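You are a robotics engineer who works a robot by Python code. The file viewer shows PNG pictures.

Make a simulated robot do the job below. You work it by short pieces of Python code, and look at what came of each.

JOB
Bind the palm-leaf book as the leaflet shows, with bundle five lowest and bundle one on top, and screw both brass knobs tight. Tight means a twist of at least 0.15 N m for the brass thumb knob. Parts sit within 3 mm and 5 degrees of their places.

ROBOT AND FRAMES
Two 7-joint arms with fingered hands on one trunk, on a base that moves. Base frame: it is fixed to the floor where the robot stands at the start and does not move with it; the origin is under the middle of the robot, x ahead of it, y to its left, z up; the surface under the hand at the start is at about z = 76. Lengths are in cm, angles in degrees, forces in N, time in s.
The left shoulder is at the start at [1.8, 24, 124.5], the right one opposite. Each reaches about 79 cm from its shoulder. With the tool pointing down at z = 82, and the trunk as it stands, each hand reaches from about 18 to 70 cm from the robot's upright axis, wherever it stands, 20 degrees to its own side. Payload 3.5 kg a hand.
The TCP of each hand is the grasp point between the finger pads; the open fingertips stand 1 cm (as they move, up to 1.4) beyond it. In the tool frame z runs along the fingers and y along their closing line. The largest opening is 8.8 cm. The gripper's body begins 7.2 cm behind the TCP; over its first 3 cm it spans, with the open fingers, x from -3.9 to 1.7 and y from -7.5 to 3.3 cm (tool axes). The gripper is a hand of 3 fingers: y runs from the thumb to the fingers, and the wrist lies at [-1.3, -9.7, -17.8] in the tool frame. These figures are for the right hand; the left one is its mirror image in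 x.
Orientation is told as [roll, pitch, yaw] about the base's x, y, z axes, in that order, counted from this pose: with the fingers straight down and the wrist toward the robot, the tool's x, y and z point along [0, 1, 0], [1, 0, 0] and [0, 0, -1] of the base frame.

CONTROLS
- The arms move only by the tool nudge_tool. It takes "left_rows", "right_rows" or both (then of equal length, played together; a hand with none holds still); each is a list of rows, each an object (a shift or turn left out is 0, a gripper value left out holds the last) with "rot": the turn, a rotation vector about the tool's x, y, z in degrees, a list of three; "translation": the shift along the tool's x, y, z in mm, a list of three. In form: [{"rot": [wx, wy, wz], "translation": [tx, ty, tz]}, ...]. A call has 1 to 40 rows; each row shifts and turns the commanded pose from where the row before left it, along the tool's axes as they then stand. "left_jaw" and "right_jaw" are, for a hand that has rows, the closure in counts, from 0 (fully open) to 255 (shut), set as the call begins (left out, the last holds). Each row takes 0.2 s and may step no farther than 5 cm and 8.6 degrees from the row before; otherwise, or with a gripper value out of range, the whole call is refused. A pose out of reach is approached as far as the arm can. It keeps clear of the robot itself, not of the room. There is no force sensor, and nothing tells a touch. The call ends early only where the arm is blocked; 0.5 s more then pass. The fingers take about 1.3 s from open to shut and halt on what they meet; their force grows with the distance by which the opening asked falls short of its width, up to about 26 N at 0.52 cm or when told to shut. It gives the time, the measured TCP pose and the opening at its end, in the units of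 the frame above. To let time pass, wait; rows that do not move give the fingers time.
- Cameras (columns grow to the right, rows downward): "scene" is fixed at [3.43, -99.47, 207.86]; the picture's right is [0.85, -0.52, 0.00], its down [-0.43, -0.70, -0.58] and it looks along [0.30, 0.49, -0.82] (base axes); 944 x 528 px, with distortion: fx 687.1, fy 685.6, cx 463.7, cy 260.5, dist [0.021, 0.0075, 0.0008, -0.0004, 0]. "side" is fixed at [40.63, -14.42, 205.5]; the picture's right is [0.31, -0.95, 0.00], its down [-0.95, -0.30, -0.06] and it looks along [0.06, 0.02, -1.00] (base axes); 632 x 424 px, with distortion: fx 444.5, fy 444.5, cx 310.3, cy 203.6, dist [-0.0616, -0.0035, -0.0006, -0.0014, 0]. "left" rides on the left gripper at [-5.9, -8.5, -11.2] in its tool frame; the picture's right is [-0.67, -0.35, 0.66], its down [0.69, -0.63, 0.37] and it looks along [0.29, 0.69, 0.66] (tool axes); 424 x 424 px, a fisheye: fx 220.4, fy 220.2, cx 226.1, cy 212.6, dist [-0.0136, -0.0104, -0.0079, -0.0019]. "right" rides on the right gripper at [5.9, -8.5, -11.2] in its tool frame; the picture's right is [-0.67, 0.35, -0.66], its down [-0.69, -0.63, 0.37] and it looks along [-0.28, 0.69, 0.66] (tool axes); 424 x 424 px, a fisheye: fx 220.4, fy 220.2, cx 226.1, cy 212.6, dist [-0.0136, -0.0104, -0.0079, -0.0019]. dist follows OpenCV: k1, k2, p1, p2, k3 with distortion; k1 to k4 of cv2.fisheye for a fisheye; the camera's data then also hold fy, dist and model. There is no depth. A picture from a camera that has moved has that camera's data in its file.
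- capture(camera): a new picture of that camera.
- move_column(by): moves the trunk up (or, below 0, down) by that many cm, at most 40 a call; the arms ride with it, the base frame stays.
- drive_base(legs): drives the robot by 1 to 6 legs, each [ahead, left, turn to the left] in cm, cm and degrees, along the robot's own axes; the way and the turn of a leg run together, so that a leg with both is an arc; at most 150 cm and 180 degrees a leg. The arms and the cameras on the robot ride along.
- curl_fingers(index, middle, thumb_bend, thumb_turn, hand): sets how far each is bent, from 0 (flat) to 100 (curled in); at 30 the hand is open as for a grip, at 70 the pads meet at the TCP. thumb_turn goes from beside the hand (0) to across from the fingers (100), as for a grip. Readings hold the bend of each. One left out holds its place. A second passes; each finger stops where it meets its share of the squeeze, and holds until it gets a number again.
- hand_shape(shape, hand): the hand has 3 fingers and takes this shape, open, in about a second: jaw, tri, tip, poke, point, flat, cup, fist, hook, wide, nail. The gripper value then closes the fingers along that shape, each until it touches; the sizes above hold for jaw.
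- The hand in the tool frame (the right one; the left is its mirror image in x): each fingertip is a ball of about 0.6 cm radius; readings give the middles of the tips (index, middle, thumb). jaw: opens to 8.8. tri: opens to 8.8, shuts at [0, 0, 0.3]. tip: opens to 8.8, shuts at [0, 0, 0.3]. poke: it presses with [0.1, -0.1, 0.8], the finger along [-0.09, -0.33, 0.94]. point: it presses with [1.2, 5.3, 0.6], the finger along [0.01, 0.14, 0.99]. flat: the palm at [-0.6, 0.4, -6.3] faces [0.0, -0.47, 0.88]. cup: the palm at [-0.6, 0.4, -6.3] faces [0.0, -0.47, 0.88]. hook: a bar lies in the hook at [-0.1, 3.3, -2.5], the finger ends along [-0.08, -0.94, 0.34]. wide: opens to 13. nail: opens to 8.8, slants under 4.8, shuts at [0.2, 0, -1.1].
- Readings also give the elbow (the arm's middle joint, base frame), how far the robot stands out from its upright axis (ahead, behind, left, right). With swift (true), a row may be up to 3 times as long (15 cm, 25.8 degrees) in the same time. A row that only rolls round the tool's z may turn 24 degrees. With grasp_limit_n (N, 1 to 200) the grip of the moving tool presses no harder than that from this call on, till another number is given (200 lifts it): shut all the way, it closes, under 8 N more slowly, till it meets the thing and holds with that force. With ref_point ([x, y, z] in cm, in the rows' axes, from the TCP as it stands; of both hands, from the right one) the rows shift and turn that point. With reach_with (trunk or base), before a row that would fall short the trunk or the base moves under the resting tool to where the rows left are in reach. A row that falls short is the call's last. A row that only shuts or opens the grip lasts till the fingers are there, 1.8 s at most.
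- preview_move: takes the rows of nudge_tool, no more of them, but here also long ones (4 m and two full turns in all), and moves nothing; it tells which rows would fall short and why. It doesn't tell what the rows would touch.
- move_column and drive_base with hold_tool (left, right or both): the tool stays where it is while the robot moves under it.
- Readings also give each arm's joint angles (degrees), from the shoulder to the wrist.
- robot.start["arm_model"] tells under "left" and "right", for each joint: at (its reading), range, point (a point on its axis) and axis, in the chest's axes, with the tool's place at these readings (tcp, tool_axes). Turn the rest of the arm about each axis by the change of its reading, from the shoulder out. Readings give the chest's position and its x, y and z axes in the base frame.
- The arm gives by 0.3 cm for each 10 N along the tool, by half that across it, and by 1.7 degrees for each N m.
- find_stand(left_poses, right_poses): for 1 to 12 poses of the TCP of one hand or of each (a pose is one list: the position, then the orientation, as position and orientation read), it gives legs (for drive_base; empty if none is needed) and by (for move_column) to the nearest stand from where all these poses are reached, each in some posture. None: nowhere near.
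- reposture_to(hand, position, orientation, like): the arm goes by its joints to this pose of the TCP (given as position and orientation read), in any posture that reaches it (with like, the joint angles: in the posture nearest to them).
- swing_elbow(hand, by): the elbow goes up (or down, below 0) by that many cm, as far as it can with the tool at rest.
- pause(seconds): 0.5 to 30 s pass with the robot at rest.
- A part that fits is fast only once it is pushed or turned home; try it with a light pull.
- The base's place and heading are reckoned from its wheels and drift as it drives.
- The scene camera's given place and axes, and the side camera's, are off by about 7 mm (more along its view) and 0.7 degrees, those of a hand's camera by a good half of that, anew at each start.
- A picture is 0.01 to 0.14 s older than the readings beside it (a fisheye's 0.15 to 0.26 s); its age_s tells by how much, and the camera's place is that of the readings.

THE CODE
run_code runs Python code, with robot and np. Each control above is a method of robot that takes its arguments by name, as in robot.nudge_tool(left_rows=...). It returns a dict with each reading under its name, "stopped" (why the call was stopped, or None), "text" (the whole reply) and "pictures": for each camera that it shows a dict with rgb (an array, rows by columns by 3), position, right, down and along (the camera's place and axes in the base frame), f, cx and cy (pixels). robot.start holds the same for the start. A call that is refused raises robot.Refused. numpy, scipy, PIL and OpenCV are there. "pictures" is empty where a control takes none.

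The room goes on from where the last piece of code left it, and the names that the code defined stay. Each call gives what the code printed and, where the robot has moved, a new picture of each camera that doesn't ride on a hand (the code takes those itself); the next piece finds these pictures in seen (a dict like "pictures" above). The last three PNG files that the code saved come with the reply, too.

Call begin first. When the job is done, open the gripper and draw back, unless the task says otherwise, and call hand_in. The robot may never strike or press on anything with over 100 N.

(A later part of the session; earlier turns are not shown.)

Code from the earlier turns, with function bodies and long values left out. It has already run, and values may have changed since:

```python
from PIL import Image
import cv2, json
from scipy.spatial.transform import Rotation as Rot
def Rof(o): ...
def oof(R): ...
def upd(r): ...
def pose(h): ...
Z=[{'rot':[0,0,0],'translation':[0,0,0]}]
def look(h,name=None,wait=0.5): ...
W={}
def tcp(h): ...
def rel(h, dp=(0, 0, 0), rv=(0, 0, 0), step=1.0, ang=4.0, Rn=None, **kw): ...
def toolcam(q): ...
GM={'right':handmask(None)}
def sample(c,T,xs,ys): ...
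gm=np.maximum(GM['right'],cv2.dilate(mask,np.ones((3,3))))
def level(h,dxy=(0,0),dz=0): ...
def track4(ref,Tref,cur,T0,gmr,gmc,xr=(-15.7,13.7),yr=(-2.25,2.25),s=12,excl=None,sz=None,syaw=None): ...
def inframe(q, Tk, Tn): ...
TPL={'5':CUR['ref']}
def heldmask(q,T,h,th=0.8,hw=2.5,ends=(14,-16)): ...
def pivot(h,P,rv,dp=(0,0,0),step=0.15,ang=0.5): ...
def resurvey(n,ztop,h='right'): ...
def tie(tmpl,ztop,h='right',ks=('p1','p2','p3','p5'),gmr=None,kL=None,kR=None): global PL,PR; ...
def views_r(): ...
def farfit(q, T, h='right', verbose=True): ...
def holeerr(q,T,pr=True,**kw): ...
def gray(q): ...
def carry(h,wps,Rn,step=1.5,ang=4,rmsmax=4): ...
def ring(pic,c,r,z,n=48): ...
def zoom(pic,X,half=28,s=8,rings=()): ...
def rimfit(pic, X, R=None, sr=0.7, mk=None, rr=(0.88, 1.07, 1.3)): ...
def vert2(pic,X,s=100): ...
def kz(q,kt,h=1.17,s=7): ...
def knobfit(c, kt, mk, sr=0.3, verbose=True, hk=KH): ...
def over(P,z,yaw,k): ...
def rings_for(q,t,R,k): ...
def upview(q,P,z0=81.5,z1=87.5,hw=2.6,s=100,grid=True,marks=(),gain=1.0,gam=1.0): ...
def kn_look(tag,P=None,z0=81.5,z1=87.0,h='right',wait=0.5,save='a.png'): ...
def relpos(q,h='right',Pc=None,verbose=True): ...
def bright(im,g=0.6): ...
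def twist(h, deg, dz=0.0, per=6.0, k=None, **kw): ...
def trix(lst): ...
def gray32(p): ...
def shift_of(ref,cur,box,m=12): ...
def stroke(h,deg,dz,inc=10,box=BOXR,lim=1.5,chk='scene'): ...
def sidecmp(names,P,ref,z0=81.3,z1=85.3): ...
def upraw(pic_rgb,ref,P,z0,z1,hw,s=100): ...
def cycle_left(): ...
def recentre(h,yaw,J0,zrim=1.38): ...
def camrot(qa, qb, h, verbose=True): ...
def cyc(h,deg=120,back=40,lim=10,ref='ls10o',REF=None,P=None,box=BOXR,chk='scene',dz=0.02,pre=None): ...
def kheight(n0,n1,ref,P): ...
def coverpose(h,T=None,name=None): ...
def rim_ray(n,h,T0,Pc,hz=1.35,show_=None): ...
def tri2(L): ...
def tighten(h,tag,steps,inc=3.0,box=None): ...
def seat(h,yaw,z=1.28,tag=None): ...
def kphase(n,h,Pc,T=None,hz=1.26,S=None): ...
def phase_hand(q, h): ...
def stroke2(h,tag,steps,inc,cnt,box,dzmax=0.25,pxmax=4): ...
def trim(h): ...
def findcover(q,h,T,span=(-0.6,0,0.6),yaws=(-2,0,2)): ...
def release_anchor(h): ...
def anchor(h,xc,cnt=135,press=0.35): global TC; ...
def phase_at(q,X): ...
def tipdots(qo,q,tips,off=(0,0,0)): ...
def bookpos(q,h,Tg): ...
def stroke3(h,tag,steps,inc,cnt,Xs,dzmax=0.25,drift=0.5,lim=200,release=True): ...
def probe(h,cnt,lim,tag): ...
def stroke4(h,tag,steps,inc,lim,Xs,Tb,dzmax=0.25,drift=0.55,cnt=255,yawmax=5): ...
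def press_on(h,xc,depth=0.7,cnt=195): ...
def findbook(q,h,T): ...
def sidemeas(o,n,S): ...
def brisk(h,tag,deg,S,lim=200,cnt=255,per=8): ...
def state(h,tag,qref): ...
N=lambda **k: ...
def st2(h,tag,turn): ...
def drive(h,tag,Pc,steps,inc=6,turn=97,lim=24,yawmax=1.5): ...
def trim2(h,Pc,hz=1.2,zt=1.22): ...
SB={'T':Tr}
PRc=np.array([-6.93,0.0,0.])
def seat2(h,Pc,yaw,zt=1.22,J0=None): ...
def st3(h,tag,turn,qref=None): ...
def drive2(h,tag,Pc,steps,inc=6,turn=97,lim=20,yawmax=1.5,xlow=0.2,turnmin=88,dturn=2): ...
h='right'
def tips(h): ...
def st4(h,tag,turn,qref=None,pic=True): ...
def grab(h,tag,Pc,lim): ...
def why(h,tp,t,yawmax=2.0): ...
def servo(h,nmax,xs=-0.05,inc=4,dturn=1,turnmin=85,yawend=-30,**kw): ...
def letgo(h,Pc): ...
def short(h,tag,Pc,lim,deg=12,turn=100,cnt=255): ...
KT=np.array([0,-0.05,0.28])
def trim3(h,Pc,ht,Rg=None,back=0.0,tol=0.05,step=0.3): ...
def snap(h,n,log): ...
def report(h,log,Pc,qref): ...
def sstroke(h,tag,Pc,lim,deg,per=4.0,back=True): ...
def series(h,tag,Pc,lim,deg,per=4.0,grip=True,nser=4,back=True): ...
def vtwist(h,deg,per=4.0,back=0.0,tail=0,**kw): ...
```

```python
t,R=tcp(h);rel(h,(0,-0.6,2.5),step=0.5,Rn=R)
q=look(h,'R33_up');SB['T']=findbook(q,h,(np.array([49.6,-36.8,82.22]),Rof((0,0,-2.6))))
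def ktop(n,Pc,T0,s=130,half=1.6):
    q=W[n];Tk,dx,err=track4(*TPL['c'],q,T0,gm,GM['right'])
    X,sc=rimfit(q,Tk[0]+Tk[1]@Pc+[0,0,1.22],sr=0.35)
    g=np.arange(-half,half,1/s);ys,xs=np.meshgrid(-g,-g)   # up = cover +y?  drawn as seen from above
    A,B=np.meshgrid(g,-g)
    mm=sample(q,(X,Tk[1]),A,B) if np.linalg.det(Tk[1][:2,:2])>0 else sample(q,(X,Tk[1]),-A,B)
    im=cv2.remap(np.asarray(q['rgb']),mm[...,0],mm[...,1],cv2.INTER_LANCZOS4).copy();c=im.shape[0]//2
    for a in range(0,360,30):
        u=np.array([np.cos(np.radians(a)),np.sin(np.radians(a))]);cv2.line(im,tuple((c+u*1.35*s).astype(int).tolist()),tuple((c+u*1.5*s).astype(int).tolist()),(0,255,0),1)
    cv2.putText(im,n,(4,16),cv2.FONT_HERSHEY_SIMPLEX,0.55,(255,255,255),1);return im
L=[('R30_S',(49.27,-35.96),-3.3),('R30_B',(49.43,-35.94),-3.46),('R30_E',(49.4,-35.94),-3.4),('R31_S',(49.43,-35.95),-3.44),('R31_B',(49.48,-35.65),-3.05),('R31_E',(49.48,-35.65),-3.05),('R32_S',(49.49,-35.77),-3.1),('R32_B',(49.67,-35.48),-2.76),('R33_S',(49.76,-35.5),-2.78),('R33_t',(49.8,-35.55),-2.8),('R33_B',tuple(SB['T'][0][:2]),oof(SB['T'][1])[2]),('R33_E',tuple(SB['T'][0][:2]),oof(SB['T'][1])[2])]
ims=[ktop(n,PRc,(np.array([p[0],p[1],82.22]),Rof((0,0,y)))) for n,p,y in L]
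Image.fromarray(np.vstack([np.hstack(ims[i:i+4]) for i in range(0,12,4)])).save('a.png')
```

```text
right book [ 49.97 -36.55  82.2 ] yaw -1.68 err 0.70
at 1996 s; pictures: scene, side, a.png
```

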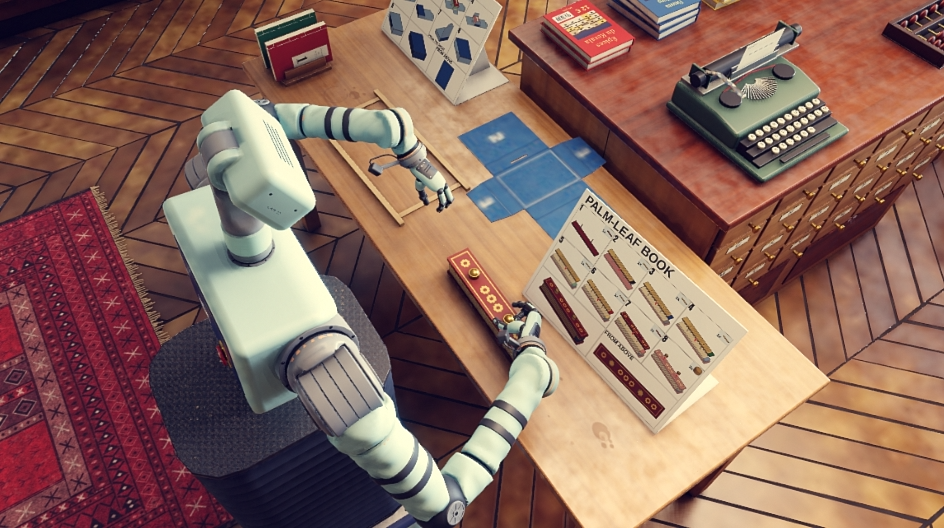

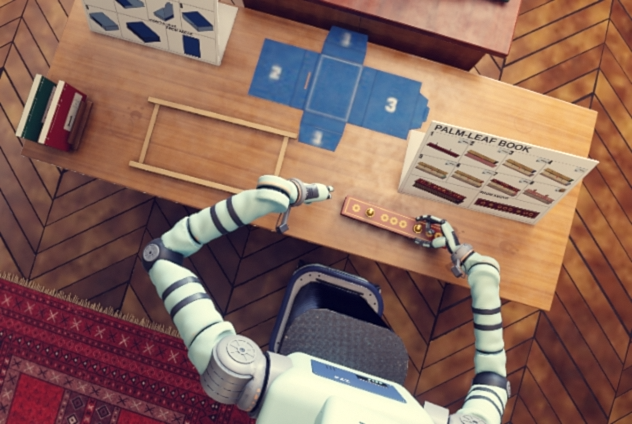

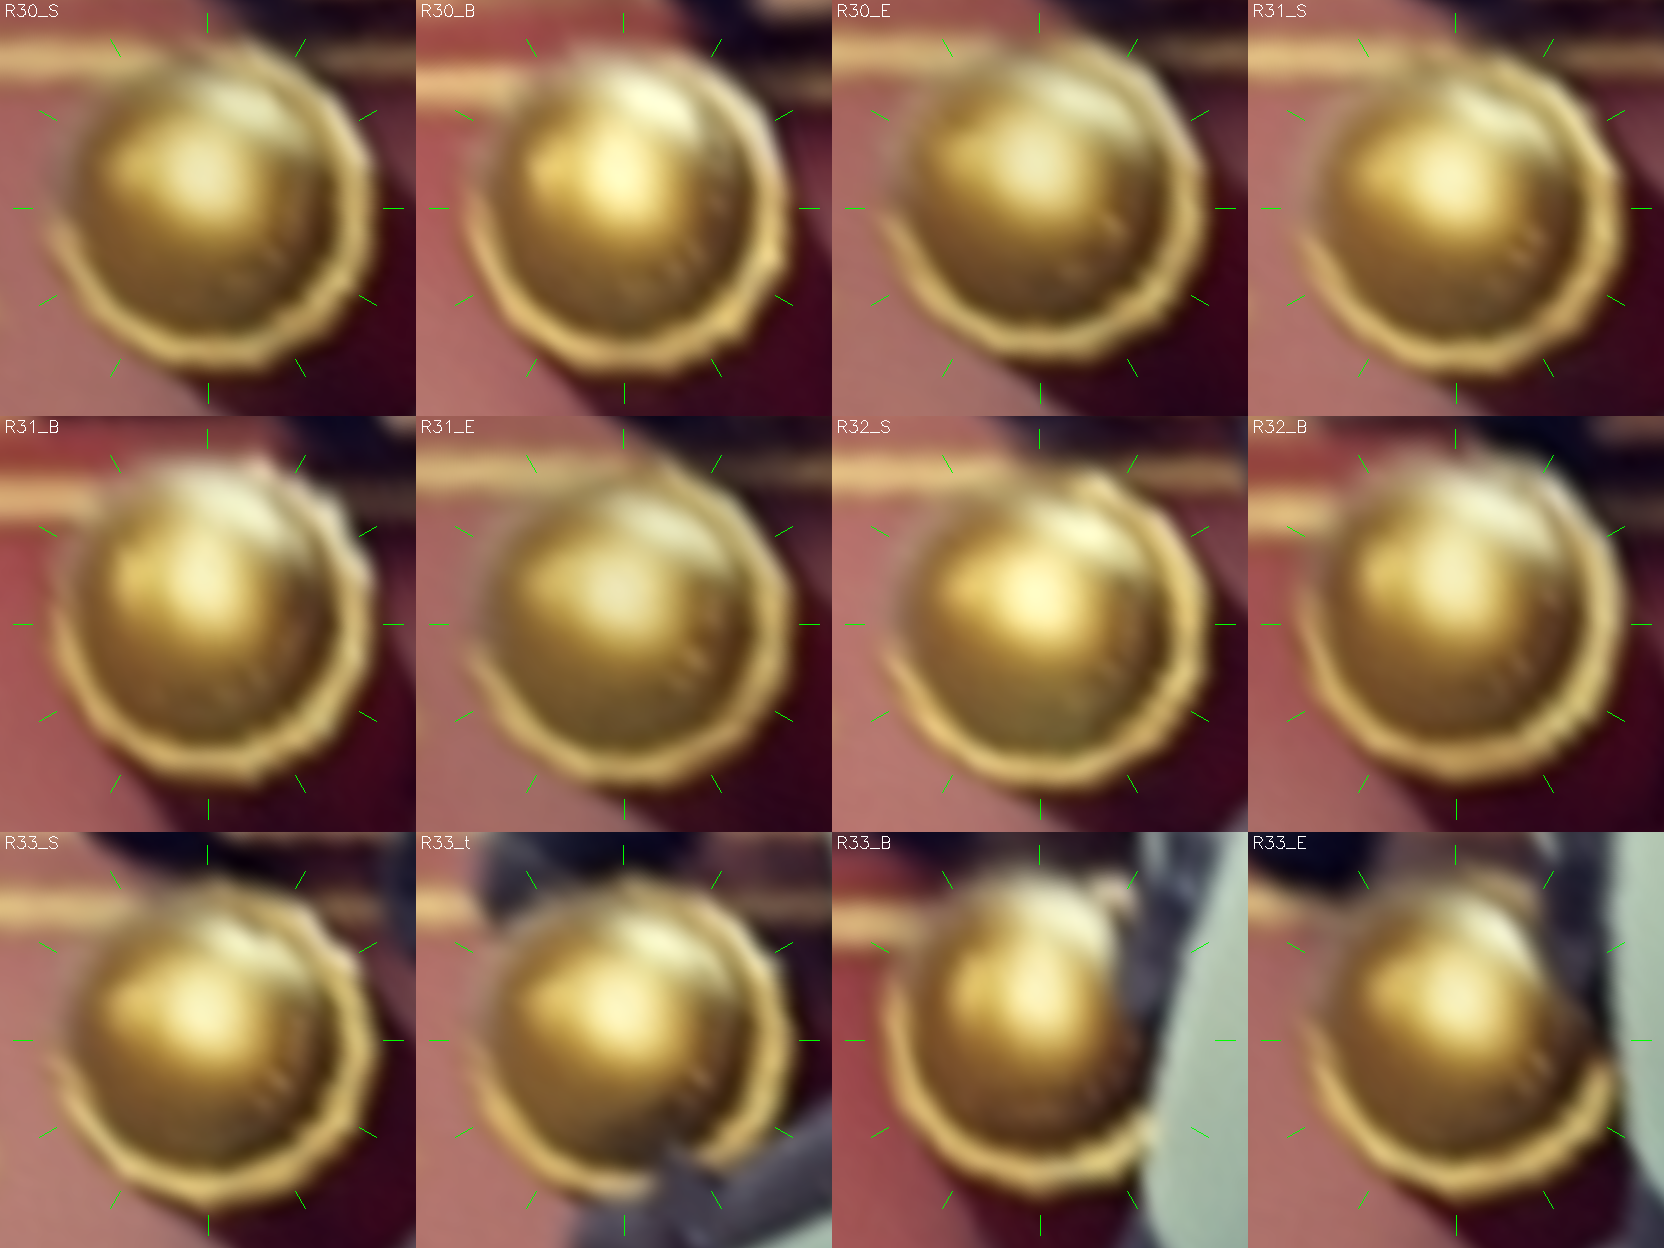

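```python
def lstroke(h,tag,Pc,lim,degs,per=4.0,tail=2,back=True,show_=True):
    log=[];qs=look(h,tag+'_S');snap(h,tag+'_S',log);T0=SB['T']
    N(**{h+'_rows':Z*2,h+'_jaw':170},grasp_limit_n=7);N(**{h+'_rows':Z*3,h+'_jaw':212});tp,d=snap(h,tag+'_t',log);ok=2.7<d<3.7;tot=0;last=None
    if ok and lim>7:
        N(**{h+'_rows':Z*3,h+'_jaw':255},grasp_limit_n=lim);tp,d=snap(h,tag+'_0',log);ok=2.6<d<3.6
    for i,dg in enumerate(degs):
        if not ok: break
        vtwist(h,dg,per,tail=tail);tot+=dg;last=tag+'_A%d'%i;tp,d=snap(h,last,log);ok=d>2.62
    if d<2.0: print('POPPED')
    N(**{h+'_rows':Z*4,h+'_jaw':130});upd(robot.pause(seconds=0.5));snap(h,tag+'_B',log)
    report(h,log,Pc,qs)
    if last:
        x=camrot(W[tag+'_B'],W[last],h,verbose=False);print('wind-up: rot',x[:3].round(2),'shift',x[3:].round(2),'~ %.2f N m'%(x[2]/1.7))
    if show_:
        ims=[ktop(l[0],Pc,SB['T'],s=110) for l in log]
        while len(ims)%4: ims.append(ims[0]*0)
        Image.fromarray(np.vstack([np.hstack(ims[i:i+4]) for i in range(0,len(ims),4)])).save('a.png')
    if back and tot: vtwist(h,-tot,4)
    return tot
SB['back']=0.2
trim3(h,PRc,2.0,back=0.2,step=0.5);trim3(h,PRc,0.8,back=0.2,step=0.25);trim3(h,PRc,0.8,back=0.2,step=0.15)
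lstroke(h,'R34',PRc,20,[8])
```

```text
trim [ 0.45 -0.66 -1.32] rv [0. 0. 0.] fit 0.02 rim in cover [-6.79  0.29 -1.22] book [ 49.98 -36.54  82.2 ] -1.69 err 0.71 tips [[0.03, 2.71, 0.26], [-0.73, -0.34, -4.0], [0.02, -2.85, 0.25]]
trim [-0.04 -0.09 -1.25] rv [0. 0. 0.] fit 0.36 rim in cover [-6.95  0.14 -1.22] book [ 50.1  -36.54  82.12] -1.92 err 0.79 tips [[0.03, 2.71, 0.26], [-0.73, -0.34, -4.0], [0.02, -2.85, 0.25]]
trim [-0.   -0.04 -0.03] rv [0. 0. 0.] fit 0.30 rim in cover [-6.85  0.09 -1.22] book [ 50.07 -36.58  82.16] -1.83 err 0.82 tips [[0.03, 2.71, 0.26], [-0.73, -0.34, -4.0], [0.02, -2.85, 0.25]]
R34_S   t 2000.4 i [0.03 2.71 0.26] th [ 0.02 -2.85  0.25] d 5.56 yaw 11.0 knob in tool [-0.09 -0.06  0.07] book [ 50.08 -36.59  82.16] -1.83 (0.79)
R34_t   t 2003.3 i [-0.05  1.58  0.37] th [ 0.04 -1.59  0.19] d 3.17 yaw 10.9 knob in tool [-0.08 -0.1   0.03] book [ 50.06 -36.6   82.17] -1.85 (0.82)
R34_0   t 2004.1 i [0.05 1.43 0.34] th [-0.07 -1.56  0.18] d 2.99 yaw 10.9 knob in tool [ 0.04 -0.14 -0.01] book [ 50.22 -36.54  82.38] -1.50 (0.84)
R34_A0  t 2005.0 i [0.05 1.43 0.34] th [-0.1  -1.42  0.17] d 2.85 yaw 3.3 knob in tool [-0.11 -0.07 -0.03] book [ 50.16 -36.54  82.27] -1.95 (0.85)
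R34_B   t 2007.5 i [0.07 2.72 0.3 ] th [-0.09 -2.78  0.31] d 5.50 yaw 3.1 knob in tool [-0.04 -0.05 -0.05] book [ 50.1  -36.53  82.29] -1.56 (0.85)
wind-up: rot [ 0.03 -0.11  0.44] shift [0.01 0.02 0.04] ~ 0.26 N m
at 2008 s; pictures: scene, side, a.png
```

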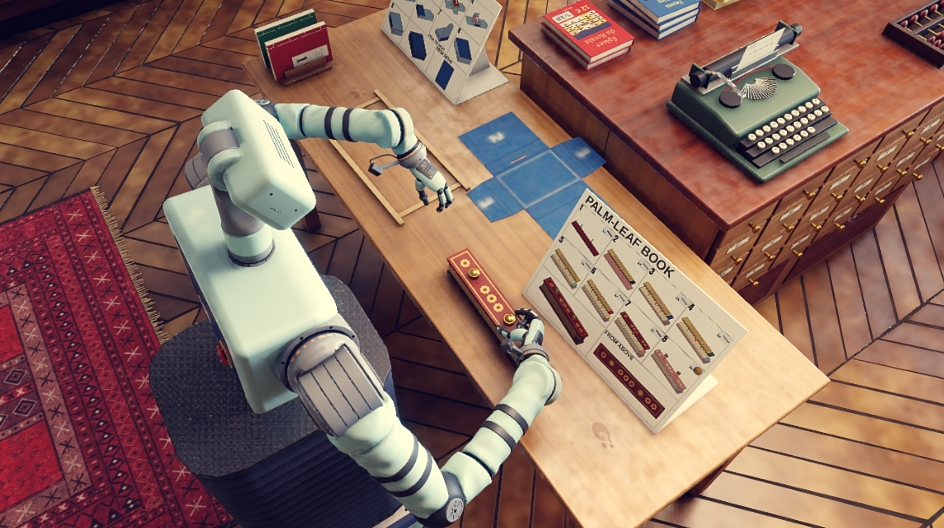

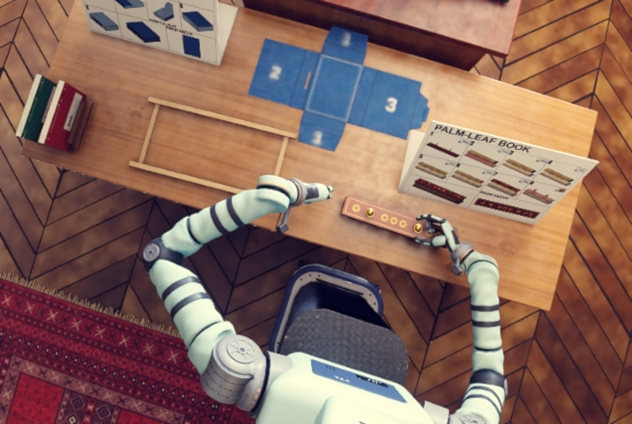

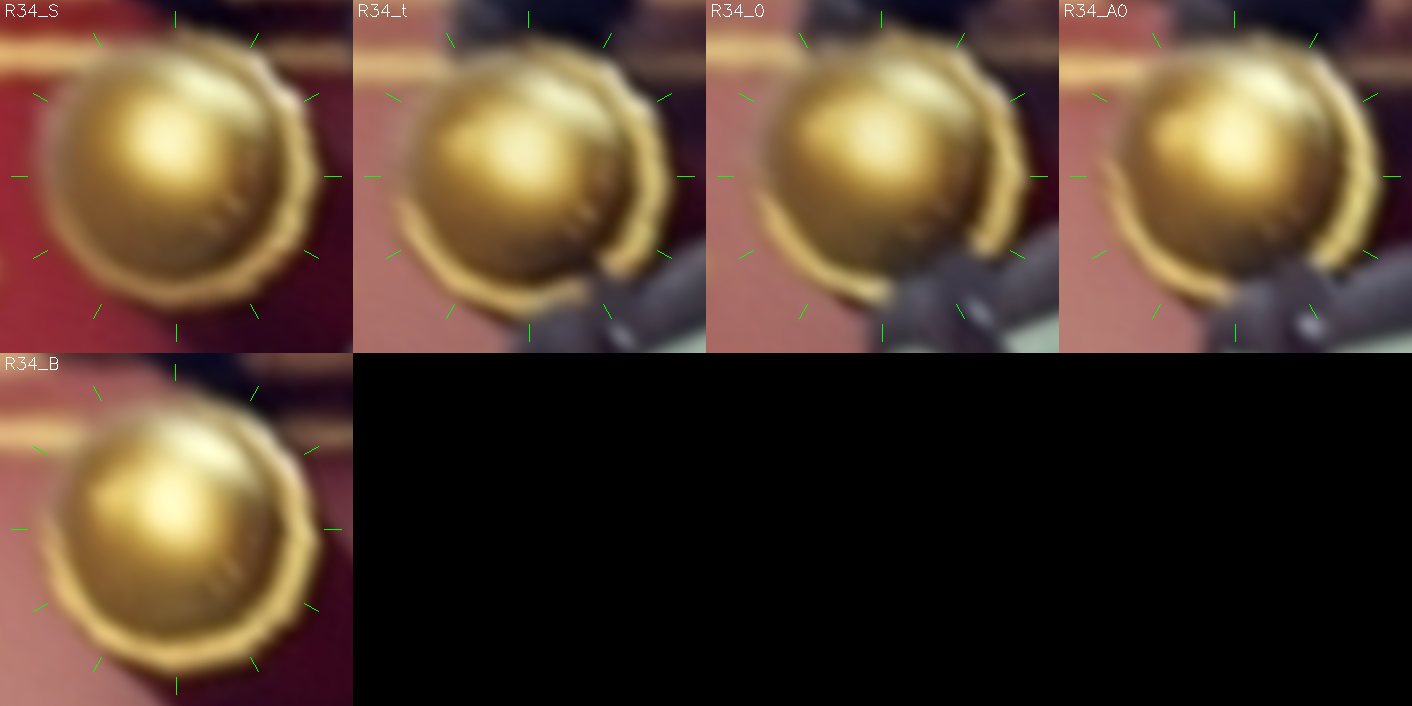

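```python
def control(h,deg,tail):
    vtwist(h,deg,4,tail=tail);qa=look(h,None,0);N(**{h+'_rows':Z*4,h+'_jaw':130});qb=look(h)
    x=camrot(qb,qa,h,verbose=False);print('control, tail',tail,'rot',x[:3].round(2),'shift',x[3:].round(2));vtwist(h,-deg,4)
control(h,8,2);control(h,8,4)
trim3(h,PRc,0.8,back=0.2,step=0.15);trim3(h,PRc,0.8,back=0.2,step=0.15)
lstroke(h,'R35',PRc,20,[12],tail=4)
```

```text
control, tail 2 rot [-0.01 -0.04 -0.02] shift [ 0.03 -0.05 -0.02]
control, tail 4 rot [ 0.01 -0.   -0.04] shift [0.04 0.01 0.  ]
trim [ 0.16 -0.11  0.03] rv [0. 0. 0.] fit 0.32 rim in cover [-6.88  0.02 -1.22] book [ 50.16 -36.56  82.23] -1.20 err 0.83 tips [[0.07, 2.72, 0.3], [-0.68, -0.28, -3.82], [0.03, -2.83, 0.31]]
trim [-0.01 -0.05  0.02] rv [0. 0. 0.] fit 0.33 rim in cover [-6.88  0.09 -1.22] book [ 50.04 -36.6   82.26] -1.17 err 0.82 tips [[0.07, 2.72, 0.3], [-0.68, -0.28, -3.82], [0.03, -2.83, 0.31]]
R35_S   t 2017.6 i [0.07 2.72 0.3 ] th [ 0.03 -2.83  0.31] d 5.55 yaw 11.3 knob in tool [-0.05 -0.06  0.03] book [ 50.04 -36.6   82.27] -1.16 (0.83)
R35_t   t 2020.0 i [-0.01  1.63  0.17] th [ 0.   -1.61  0.22] d 3.24 yaw 11.2 knob in tool [-0.06 -0.06 -0.  ] book [ 50.05 -36.6   82.27] -1.16 (0.84)
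R35_0   t 2020.8 i [0.19 1.55 0.35] th [ 0.09 -1.53  0.16] d 3.08 yaw 10.9 knob in tool [-0.06 -0.04  0.  ] book [ 50.25 -36.56  82.17] -1.44 (0.85)
R35_A0  t 2022.3 i [0.27 1.31 0.29] th [-0.09 -1.05  0.09] d 2.36 yaw -0.9 knob in tool [-0.04  0.05  0.17] book [ 50.13 -36.48  82.17] -1.02 (0.84)
R35_B   t 2024.8 i [0.02 2.67 0.33] th [ 0.04 -2.84  0.27] d 5.51 yaw -0.8 knob in tool [0.04 0.13 0.27] book [ 50.2  -36.34  82.15] -1.07 (0.86)
wind-up: rot [ 0.02  0.07 -0.08] shift [0.08 0.03 0.07] ~ -0.05 N m
at 2026 s; pictures: scene, side, a.png
```

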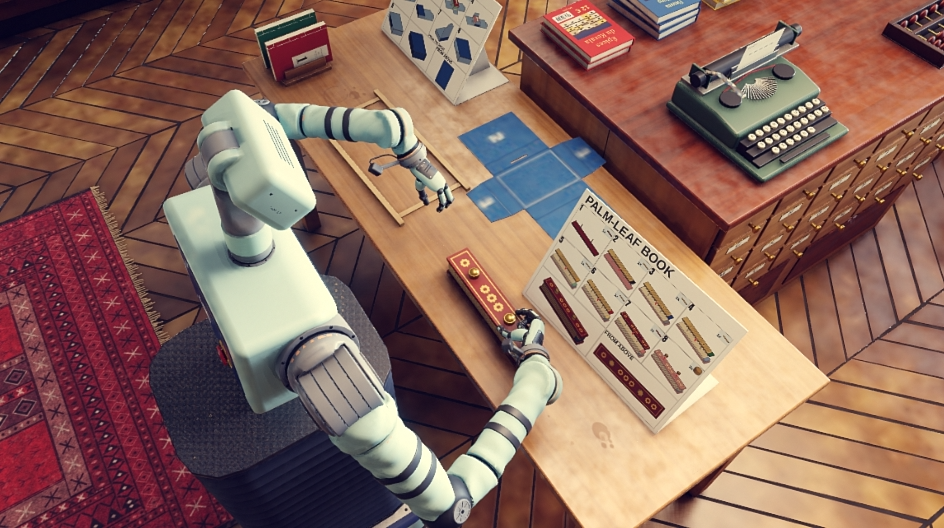

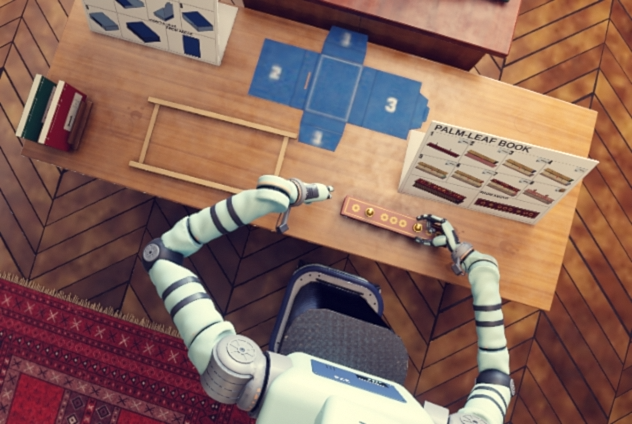

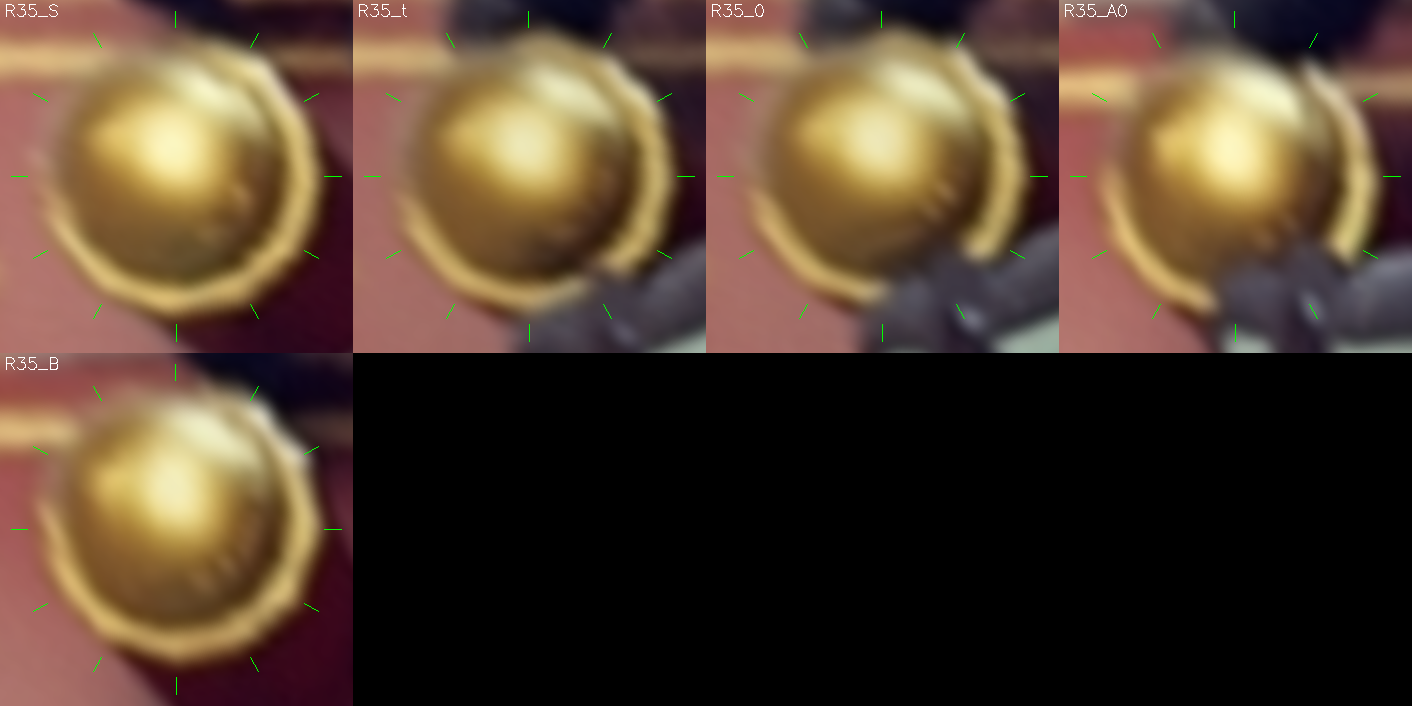

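```python
def cyc(h,tag,Pc,lim=20,degs=(8,),back=0.2,ht=0.78,pre=0):
    SB['back']=back
    if pre: vtwist(h,-pre,4)
    trim3(h,Pc,ht,back=back,step=0.15);trim3(h,Pc,ht,back=back,step=0.15)
    kphase('tr',h,Pc,SB['T'])
    lstroke(h,tag,Pc,lim,list(degs),tail=2,show_=False);kphase(tag+'_B',h,Pc,SB['T'])
_p=print
def trim3(h,Pc,ht,Rg=None,back=0.0,tol=0.05,step=0.3,v=False):
    q=look(h,'tr');Tk,dx,err=track4(*TPL['c'],q,SB['T'],gm,GM[h])
    if err>1.0: raise RuntimeError('book lost %.2f'%err)
    SB['T']=Tk;P=Tk[0]+Tk[1]@Pc;t,R=q['tcp']
    fw=R[:,2]*[1,1,0];fw/=np.linalg.norm(fw)
    e=P+[0,0,ht]+fw*back-(t+R@KT)
    rv=np.zeros(3) if Rg is None else np.degrees(Rot.from_matrix(Rg@R.T).as_rotvec())
    if v: print('trim',e.round(2),'rv',rv.round(1),'book',Tk[0].round(2),'%.2f'%oof(Tk[1])[2],'err %.2f'%err)
    if np.linalg.norm(e)>tol or np.linalg.norm(rv)>0.5: rel(h,e,rv,step=step,Rn=R)
cyc(h,'R36',PRc);cyc(h,'R37',PRc,pre=-7);cyc(h,'R38',PRc,pre=-7)
ims=[ktop(t_+m,PRc,SB['T'],s=100) for t_ in ('R36','R37','R38') for m in ('_S','_0','_A0','_B')]
Image.fromarray(np.vstack([np.hstack(ims[i:i+4]) for i in range(0,12,4)])).save('a.png')
```

```text
tr      corner  26.4 deg (to the cover) amp 0.015  rms 0.014 fit 0.36  hand yaw 11
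R36_S   t 2029.2 i [0.02 2.67 0.33] th [ 0.04 -2.84  0.27] d 5.51 yaw 11.3 knob in tool [ 0.03 -0.02  0.05] book [ 50.26 -36.4   82.15] -0.98 (0.84)
R36_t   t 2032.0 i [0.13 1.1  0.25] th [-0.04 -1.3   0.19] d 2.40 yaw 11.3 knob in tool [ 0.11 -0.11  0.19] book [ 50.17 -36.29  82.17] -1.15 (0.82)
R36_B   t 2034.2 i [0.07 2.74 0.34] th [ 0.06 -2.86  0.22] d 5.60 yaw 11.3 knob in tool [ 0.1  -0.13  0.17] book [ 50.16 -36.28  82.16] -1.15 (0.84)
R36_B   corner   4.2 deg (to the cover) amp 0.008  rms 0.010 fit 0.30  hand yaw 11
tr      corner   3.8 deg (to the cover) amp 0.006  rms 0.007 fit 0.34  hand yaw 5
R37_S   t 2037.6 i [0.07 2.67 0.3 ] th [ 0.06 -2.86  0.22] d 5.53 yaw 4.5 knob in tool [-0.06 -0.04 -0.01] book [ 50.13 -36.35  82.12] -1.13 (0.86)
R37_t   t 2040.6 i [-0.06  1.5   0.31] th [-0.03 -1.42  0.18] d 2.92 yaw 4.5 knob in tool [-0.07 -0.04 -0.03] book [ 50.13 -36.35  82.11] -1.11 (0.85)
R37_0   t 2041.4 i [0.03 1.28 0.3 ] th [ 0.02 -1.23  0.17] d 2.51 yaw 4.5 knob in tool [-0.07 -0.05 -0.08] book [ 50.12 -36.37  82.13] -1.14 (0.85)
R37_B   t 2043.9 i [0.03 2.77 0.27] th [-0.09 -2.78  0.16] d 5.55 yaw 4.5 knob in tool [-0.05 -0.02  0.04] book [ 50.14 -36.3   82.1 ] -1.13 (0.87)
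R37_B   corner   1.6 deg (to the cover) amp 0.007  rms 0.010 fit 0.32  hand yaw 4
tr      corner   3.9 deg (to the cover) amp 0.009  rms 0.010 fit 0.38  hand yaw -3
R38_S   t 2047.2 i [0.03 2.77 0.27] th [-0.09 -2.78  0.16] d 5.55 yaw -2.8 knob in tool [ 0.01 -0.01  0.07] book [ 50.04 -36.18  82.26] -1.08 (0.82)
R38_t   t 2050.7 i [0.05 1.29 0.3 ] th [ 0.01 -1.32  0.08] d 2.61 yaw -2.8 knob in tool [ 0.04 -0.18  0.14] book [ 50.12 -36.15  82.16] -1.37 (0.84)
R38_B   t 2053.4 i [0.05 2.77 0.29] th [ 0.   -2.9   0.18] d 5.67 yaw -2.8 knob in tool [ 0.03 -0.08  0.15] book [ 50.15 -36.09  82.15] -1.28 (0.81)
R38_B   corner  27.5 deg (to the cover) amp 0.009  rms 0.011 fit 0.34  hand yaw -3
Traceback (most recent call last):
  File "code190", line 19, in <module>
    ims=[ktop(t_+m,PRc,SB['T'],s=100) for t_ in ('R36','R37','R38') for m in ('_S','_0','_A0','_B')]
         ~~~~^^^^^^^^^^^^^^^^^^^^^^^^
  File "code187", line 5, in ktop
    q=W[n];Tk,dx,err=track4(*TPL['c'],q,T0,gm,GM['right'])
      ~^^^
KeyError: 'R36_0'
at 2053 s; pictures: scene, side
```

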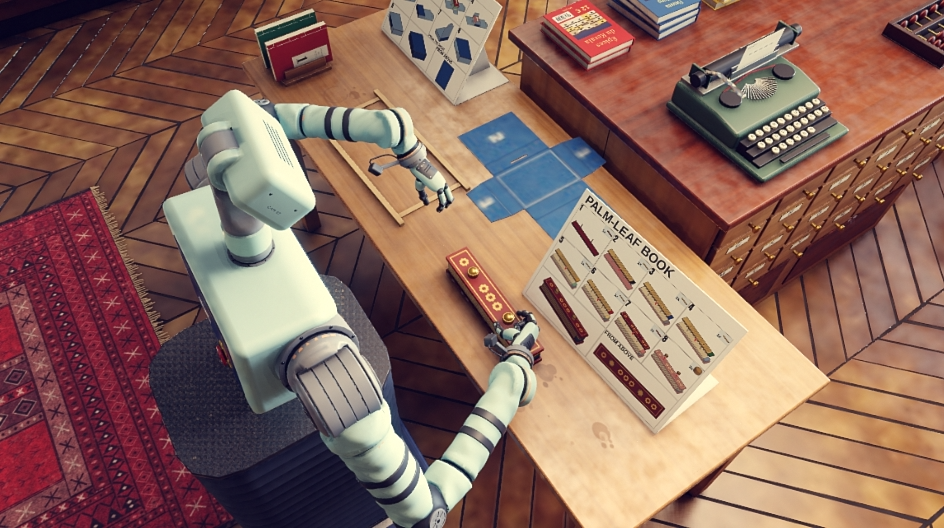

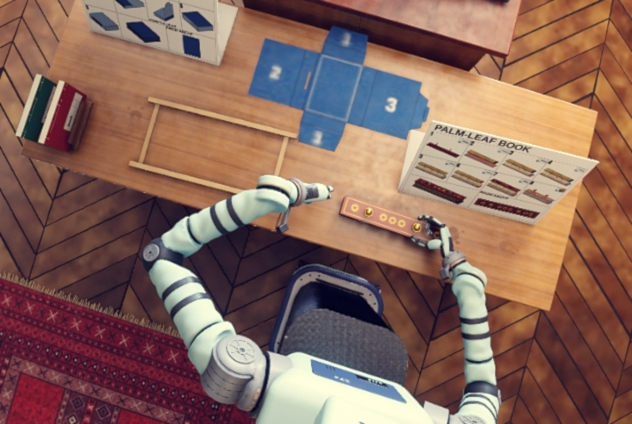

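```python
ns=['R34_t','R34_0','R34_A0','R35_A0','R36_t','R37_t','R37_0','R38_t']
ims=[]
for m in ns:
    im=np.ascontiguousarray(zoom(toolcam(W[m]),KT,half=35,s=6,rings=[]));t,R=W[m]['tcp']
    cv2.putText(im,'%s z %.2f'%(m,(t+R@KT)[2]),(4,18),cv2.FONT_HERSHEY_SIMPLEX,0.6,(255,255,255),1);ims.append(im)
Image.fromarray(bright(np.vstack([np.hstack(ims[i:i+4]) for i in range(0,8,4)]),0.7)).save('b.png')
for m in ['R30_t','R31_t','R32_t','R33_t','R34_t','R35_t','R36_t','R37_t','R38_t']:
    t,R=W[m]['tcp'];print(m,(t+R@KT).round(2),oof(R).round(1),'read',W[m]['raw']['read'][0].round(2))
```

```text
R30_t [ 48.78 -42.95  83.11] [59.9  0.   7.2] read [ 48.77 -43.04  83.08]
R31_t [ 48.97 -42.79  83.03] [60.2 -0.1 11. ] read [ 49.03 -43.    83.15]
R32_t [ 49.12 -42.39  83.  ] [60.1 -0.1 11.1] read [ 49.1  -42.59  83.06]
R33_t [ 49.39 -41.89  83.03] [60.1 -0.  11.2] read [ 49.4  -42.08  83.01]
R34_t [ 49.84 -43.27  82.96] [60.1 -0.1 10.9] read [ 49.91 -43.56  83.05]
R35_t [ 49.86 -43.26  83.03] [60.5 -0.4 11.2] read [ 50.05 -43.41  83.03]
R36_t [ 50.09 -43.18  82.88] [60.2 -0.4 11.3] read [ 50.24 -43.52  82.96]
R37_t [ 49.97 -42.98  82.87] [60.1 -0.1  4.5] read [ 50.07 -43.2   83.05]
R38_t [ 50.09 -42.98  82.91] [60.3 -0.3 -2.8] read [ 49.99 -43.15  82.98]
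at 2053 s; pictures: b.png
```

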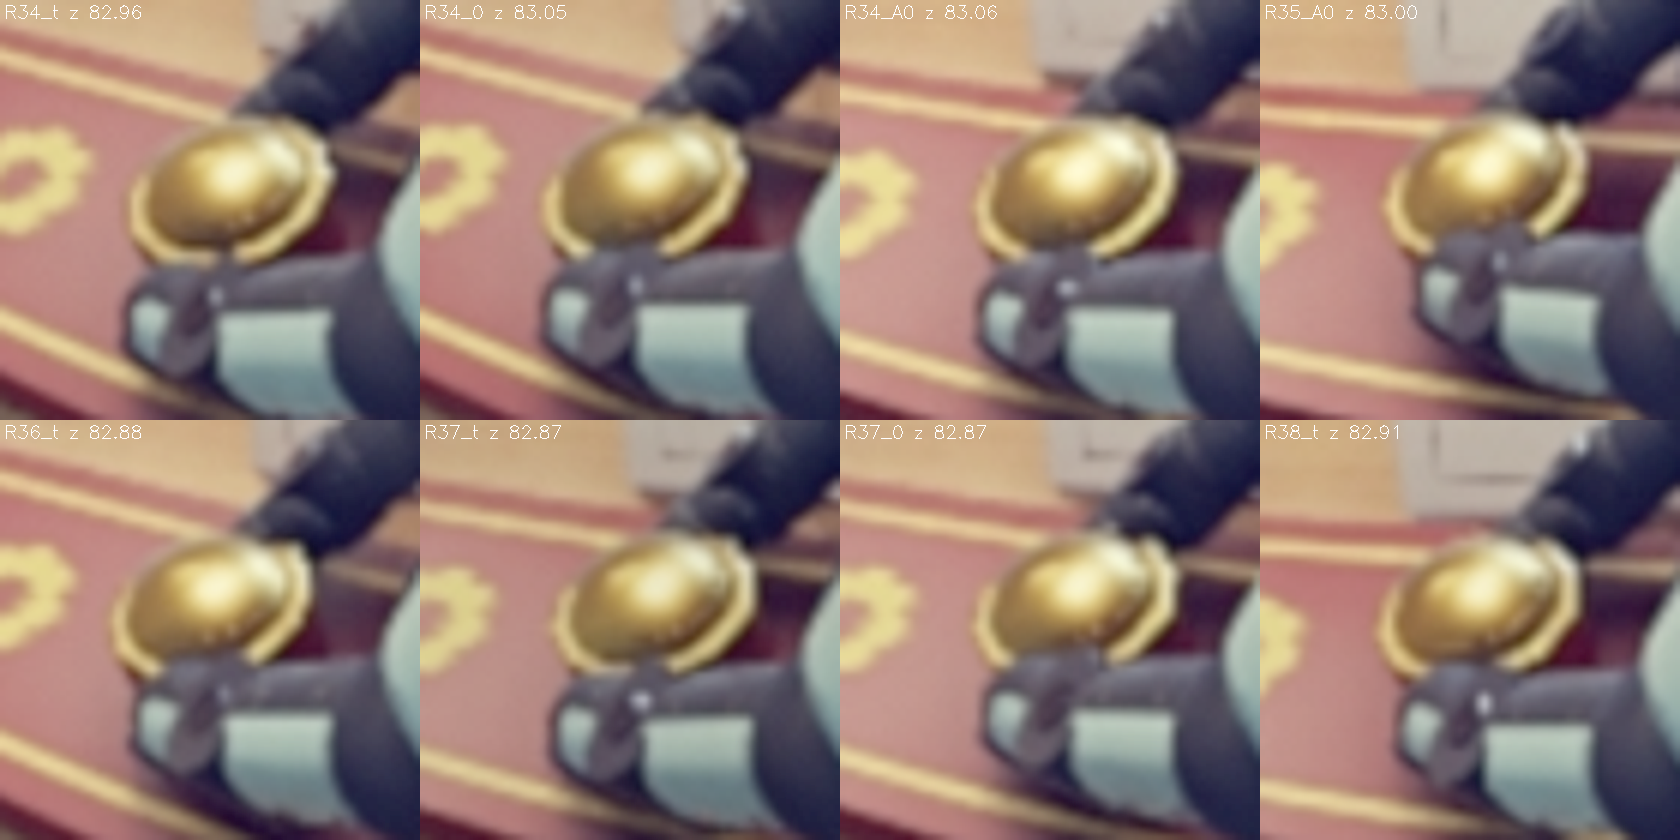

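```python
def trim3(h,Pc,ht,Rg=None,back=0.0,tol=0.05,step=0.3,v=False):
    q=look(h,'tr');Tk,dx,err=track4(*TPL['c'],q,SB['T'],gm,GM[h])
    if err>1.0: raise RuntimeError('book lost %.2f'%err)
    SB['T']=Tk;P=Tk[0]+Tk[1]@Pc;t,R=q['tcp']
    fw=R[:,2]*[1,1,0];fw/=np.linalg.norm(fw)
    e=P+[0,0,ht]+fw*back-(t+R@KT)
    e[2]=0.5*e[2]+0.5*(82.22+ht-(t+R@KT)[2])
    rv=np.zeros(3) if Rg is None else np.degrees(Rot.from_matrix(Rg@R.T).as_rotvec())
    if v: print('trim',e.round(2),'rv',rv.round(1),'book',Tk[0].round(2),'%.2f'%oof(Tk[1])[2],'err %.2f'%err)
    if np.linalg.norm(e)>tol or np.linalg.norm(rv)>0.5: rel(h,e,rv,step=step,Rn=R)
def sheet(tags,Pc,ms=('_S','_0','_A0','_B')):
    rows=[]
    for t_ in tags:
        rows.append(np.hstack([ktop(t_+m,Pc,SB['T'],s=100) if t_+m in W else np.zeros((320,320,3),np.uint8) for m in ms]))
    Image.fromarray(np.vstack(rows)).save('a.png')
cyc(h,'R39',PRc,ht=0.87,pre=14);cyc(h,'R40',PRc,ht=0.87,pre=-7)
sheet(['R39','R40'],PRc)
```

```text
tr      corner   0.2 deg (to the cover) amp 0.008  rms 0.010 fit 0.31  hand yaw 11
POPPED
R39_S   t 2057.2 i [0.05 2.77 0.29] th [ 0.   -2.9   0.18] d 5.67 yaw 11.4 knob in tool [-0.19 -0.01  0.12] book [ 50.02 -36.08  82.2 ] -1.27 (0.83)
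R39_t   t 2060.1 i [-0.02  1.57  0.38] th [ 0.04 -1.48  0.18] d 3.05 yaw 11.3 knob in tool [-0.21 -0.04  0.2 ] book [ 50.24 -36.11  82.17] -1.39 (0.86)
right book [ 52.41 -33.83  80.65] yaw -0.91 err 1.00
R39_0   t 2061.2 i [ 0.42 -0.47 -0.26] th [-0.27 -0.22 -0.19] d -0.25 yaw 11.5 knob in tool [-1.25  2.88  2.54] book [ 52.41 -33.83  80.65] -0.91 (1.19)
right book [ 53.41 -32.16  80.6 ] yaw -11.94 err 1.29
R39_B   t 2063.9 i [-0.06  2.75  0.35] th [-0.09 -2.79  0.38] d 5.54 yaw 11.2 knob in tool [0.42 2.82 4.3 ] book [ 53.41 -32.16  80.6 ] -11.94 (1.34)
R39_B   corner   7.9 deg (to the cover) amp 0.009  rms 0.036 fit -0.18  hand yaw 11
Traceback (most recent call last):
  File "code192", line 17, in <module>
    cyc(h,'R39',PRc,ht=0.87,pre=14);cyc(h,'R40',PRc,ht=0.87,pre=-7)
                                    ~~~^^^^^^^^^^^^^^^^^^^^^^^^^^^^
  File "code190", line 5, in cyc
    trim3(h,Pc,ht,back=back,step=0.15);trim3(h,Pc,ht,back=back,step=0.15)
    ~~~~~^^^^^^^^^^^^^^^^^^^^^^^^^^^^^
  File "code192", line 4, in trim3
    if err>1.0: raise RuntimeError('book lost %.2f'%err)
                ^^^^^^^^^^^^^^^^^^^^^^^^^^^^^^^^^^^^^^^^
RuntimeError: book lost 1.28
at 2065 s; pictures: scene, side
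```

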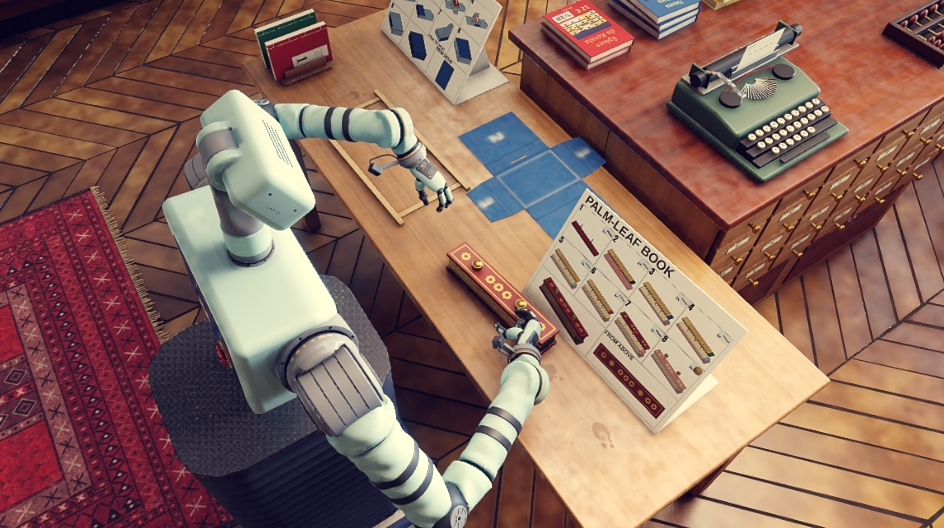

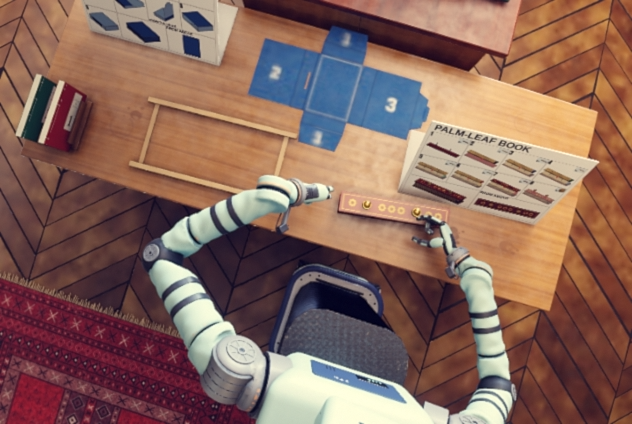

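```python
t,R=tcp(h);rel(h,(0,0,5.0),step=0.5,Rn=R)
q=look(h,'R39_up');ql=look('left','R39_upl',0)
Image.fromarray(np.hstack([np.asarray(q['rgb']),np.asarray(ql['rgb'])])).resize((1696,848),Image.LANCZOS).save('a.png')
Image.fromarray(np.hstack([np.asarray(W[m]['rgb']) for m in ('R39_t','R39_0','R39_B')])).save('b.png')
for y0 in (6,10):
    Tk=findbook(q,h,(np.array([52.3,-35.2,82.22]),Rof((0,0,y0))))
```

```text
right book [ 52.76 -34.98  82.27] yaw 7.78 err 0.80
right book [ 52.76 -34.98  82.27] yaw 7.78 err 0.80
at 2068 s; pictures: scene, side, a.png, b.png
```

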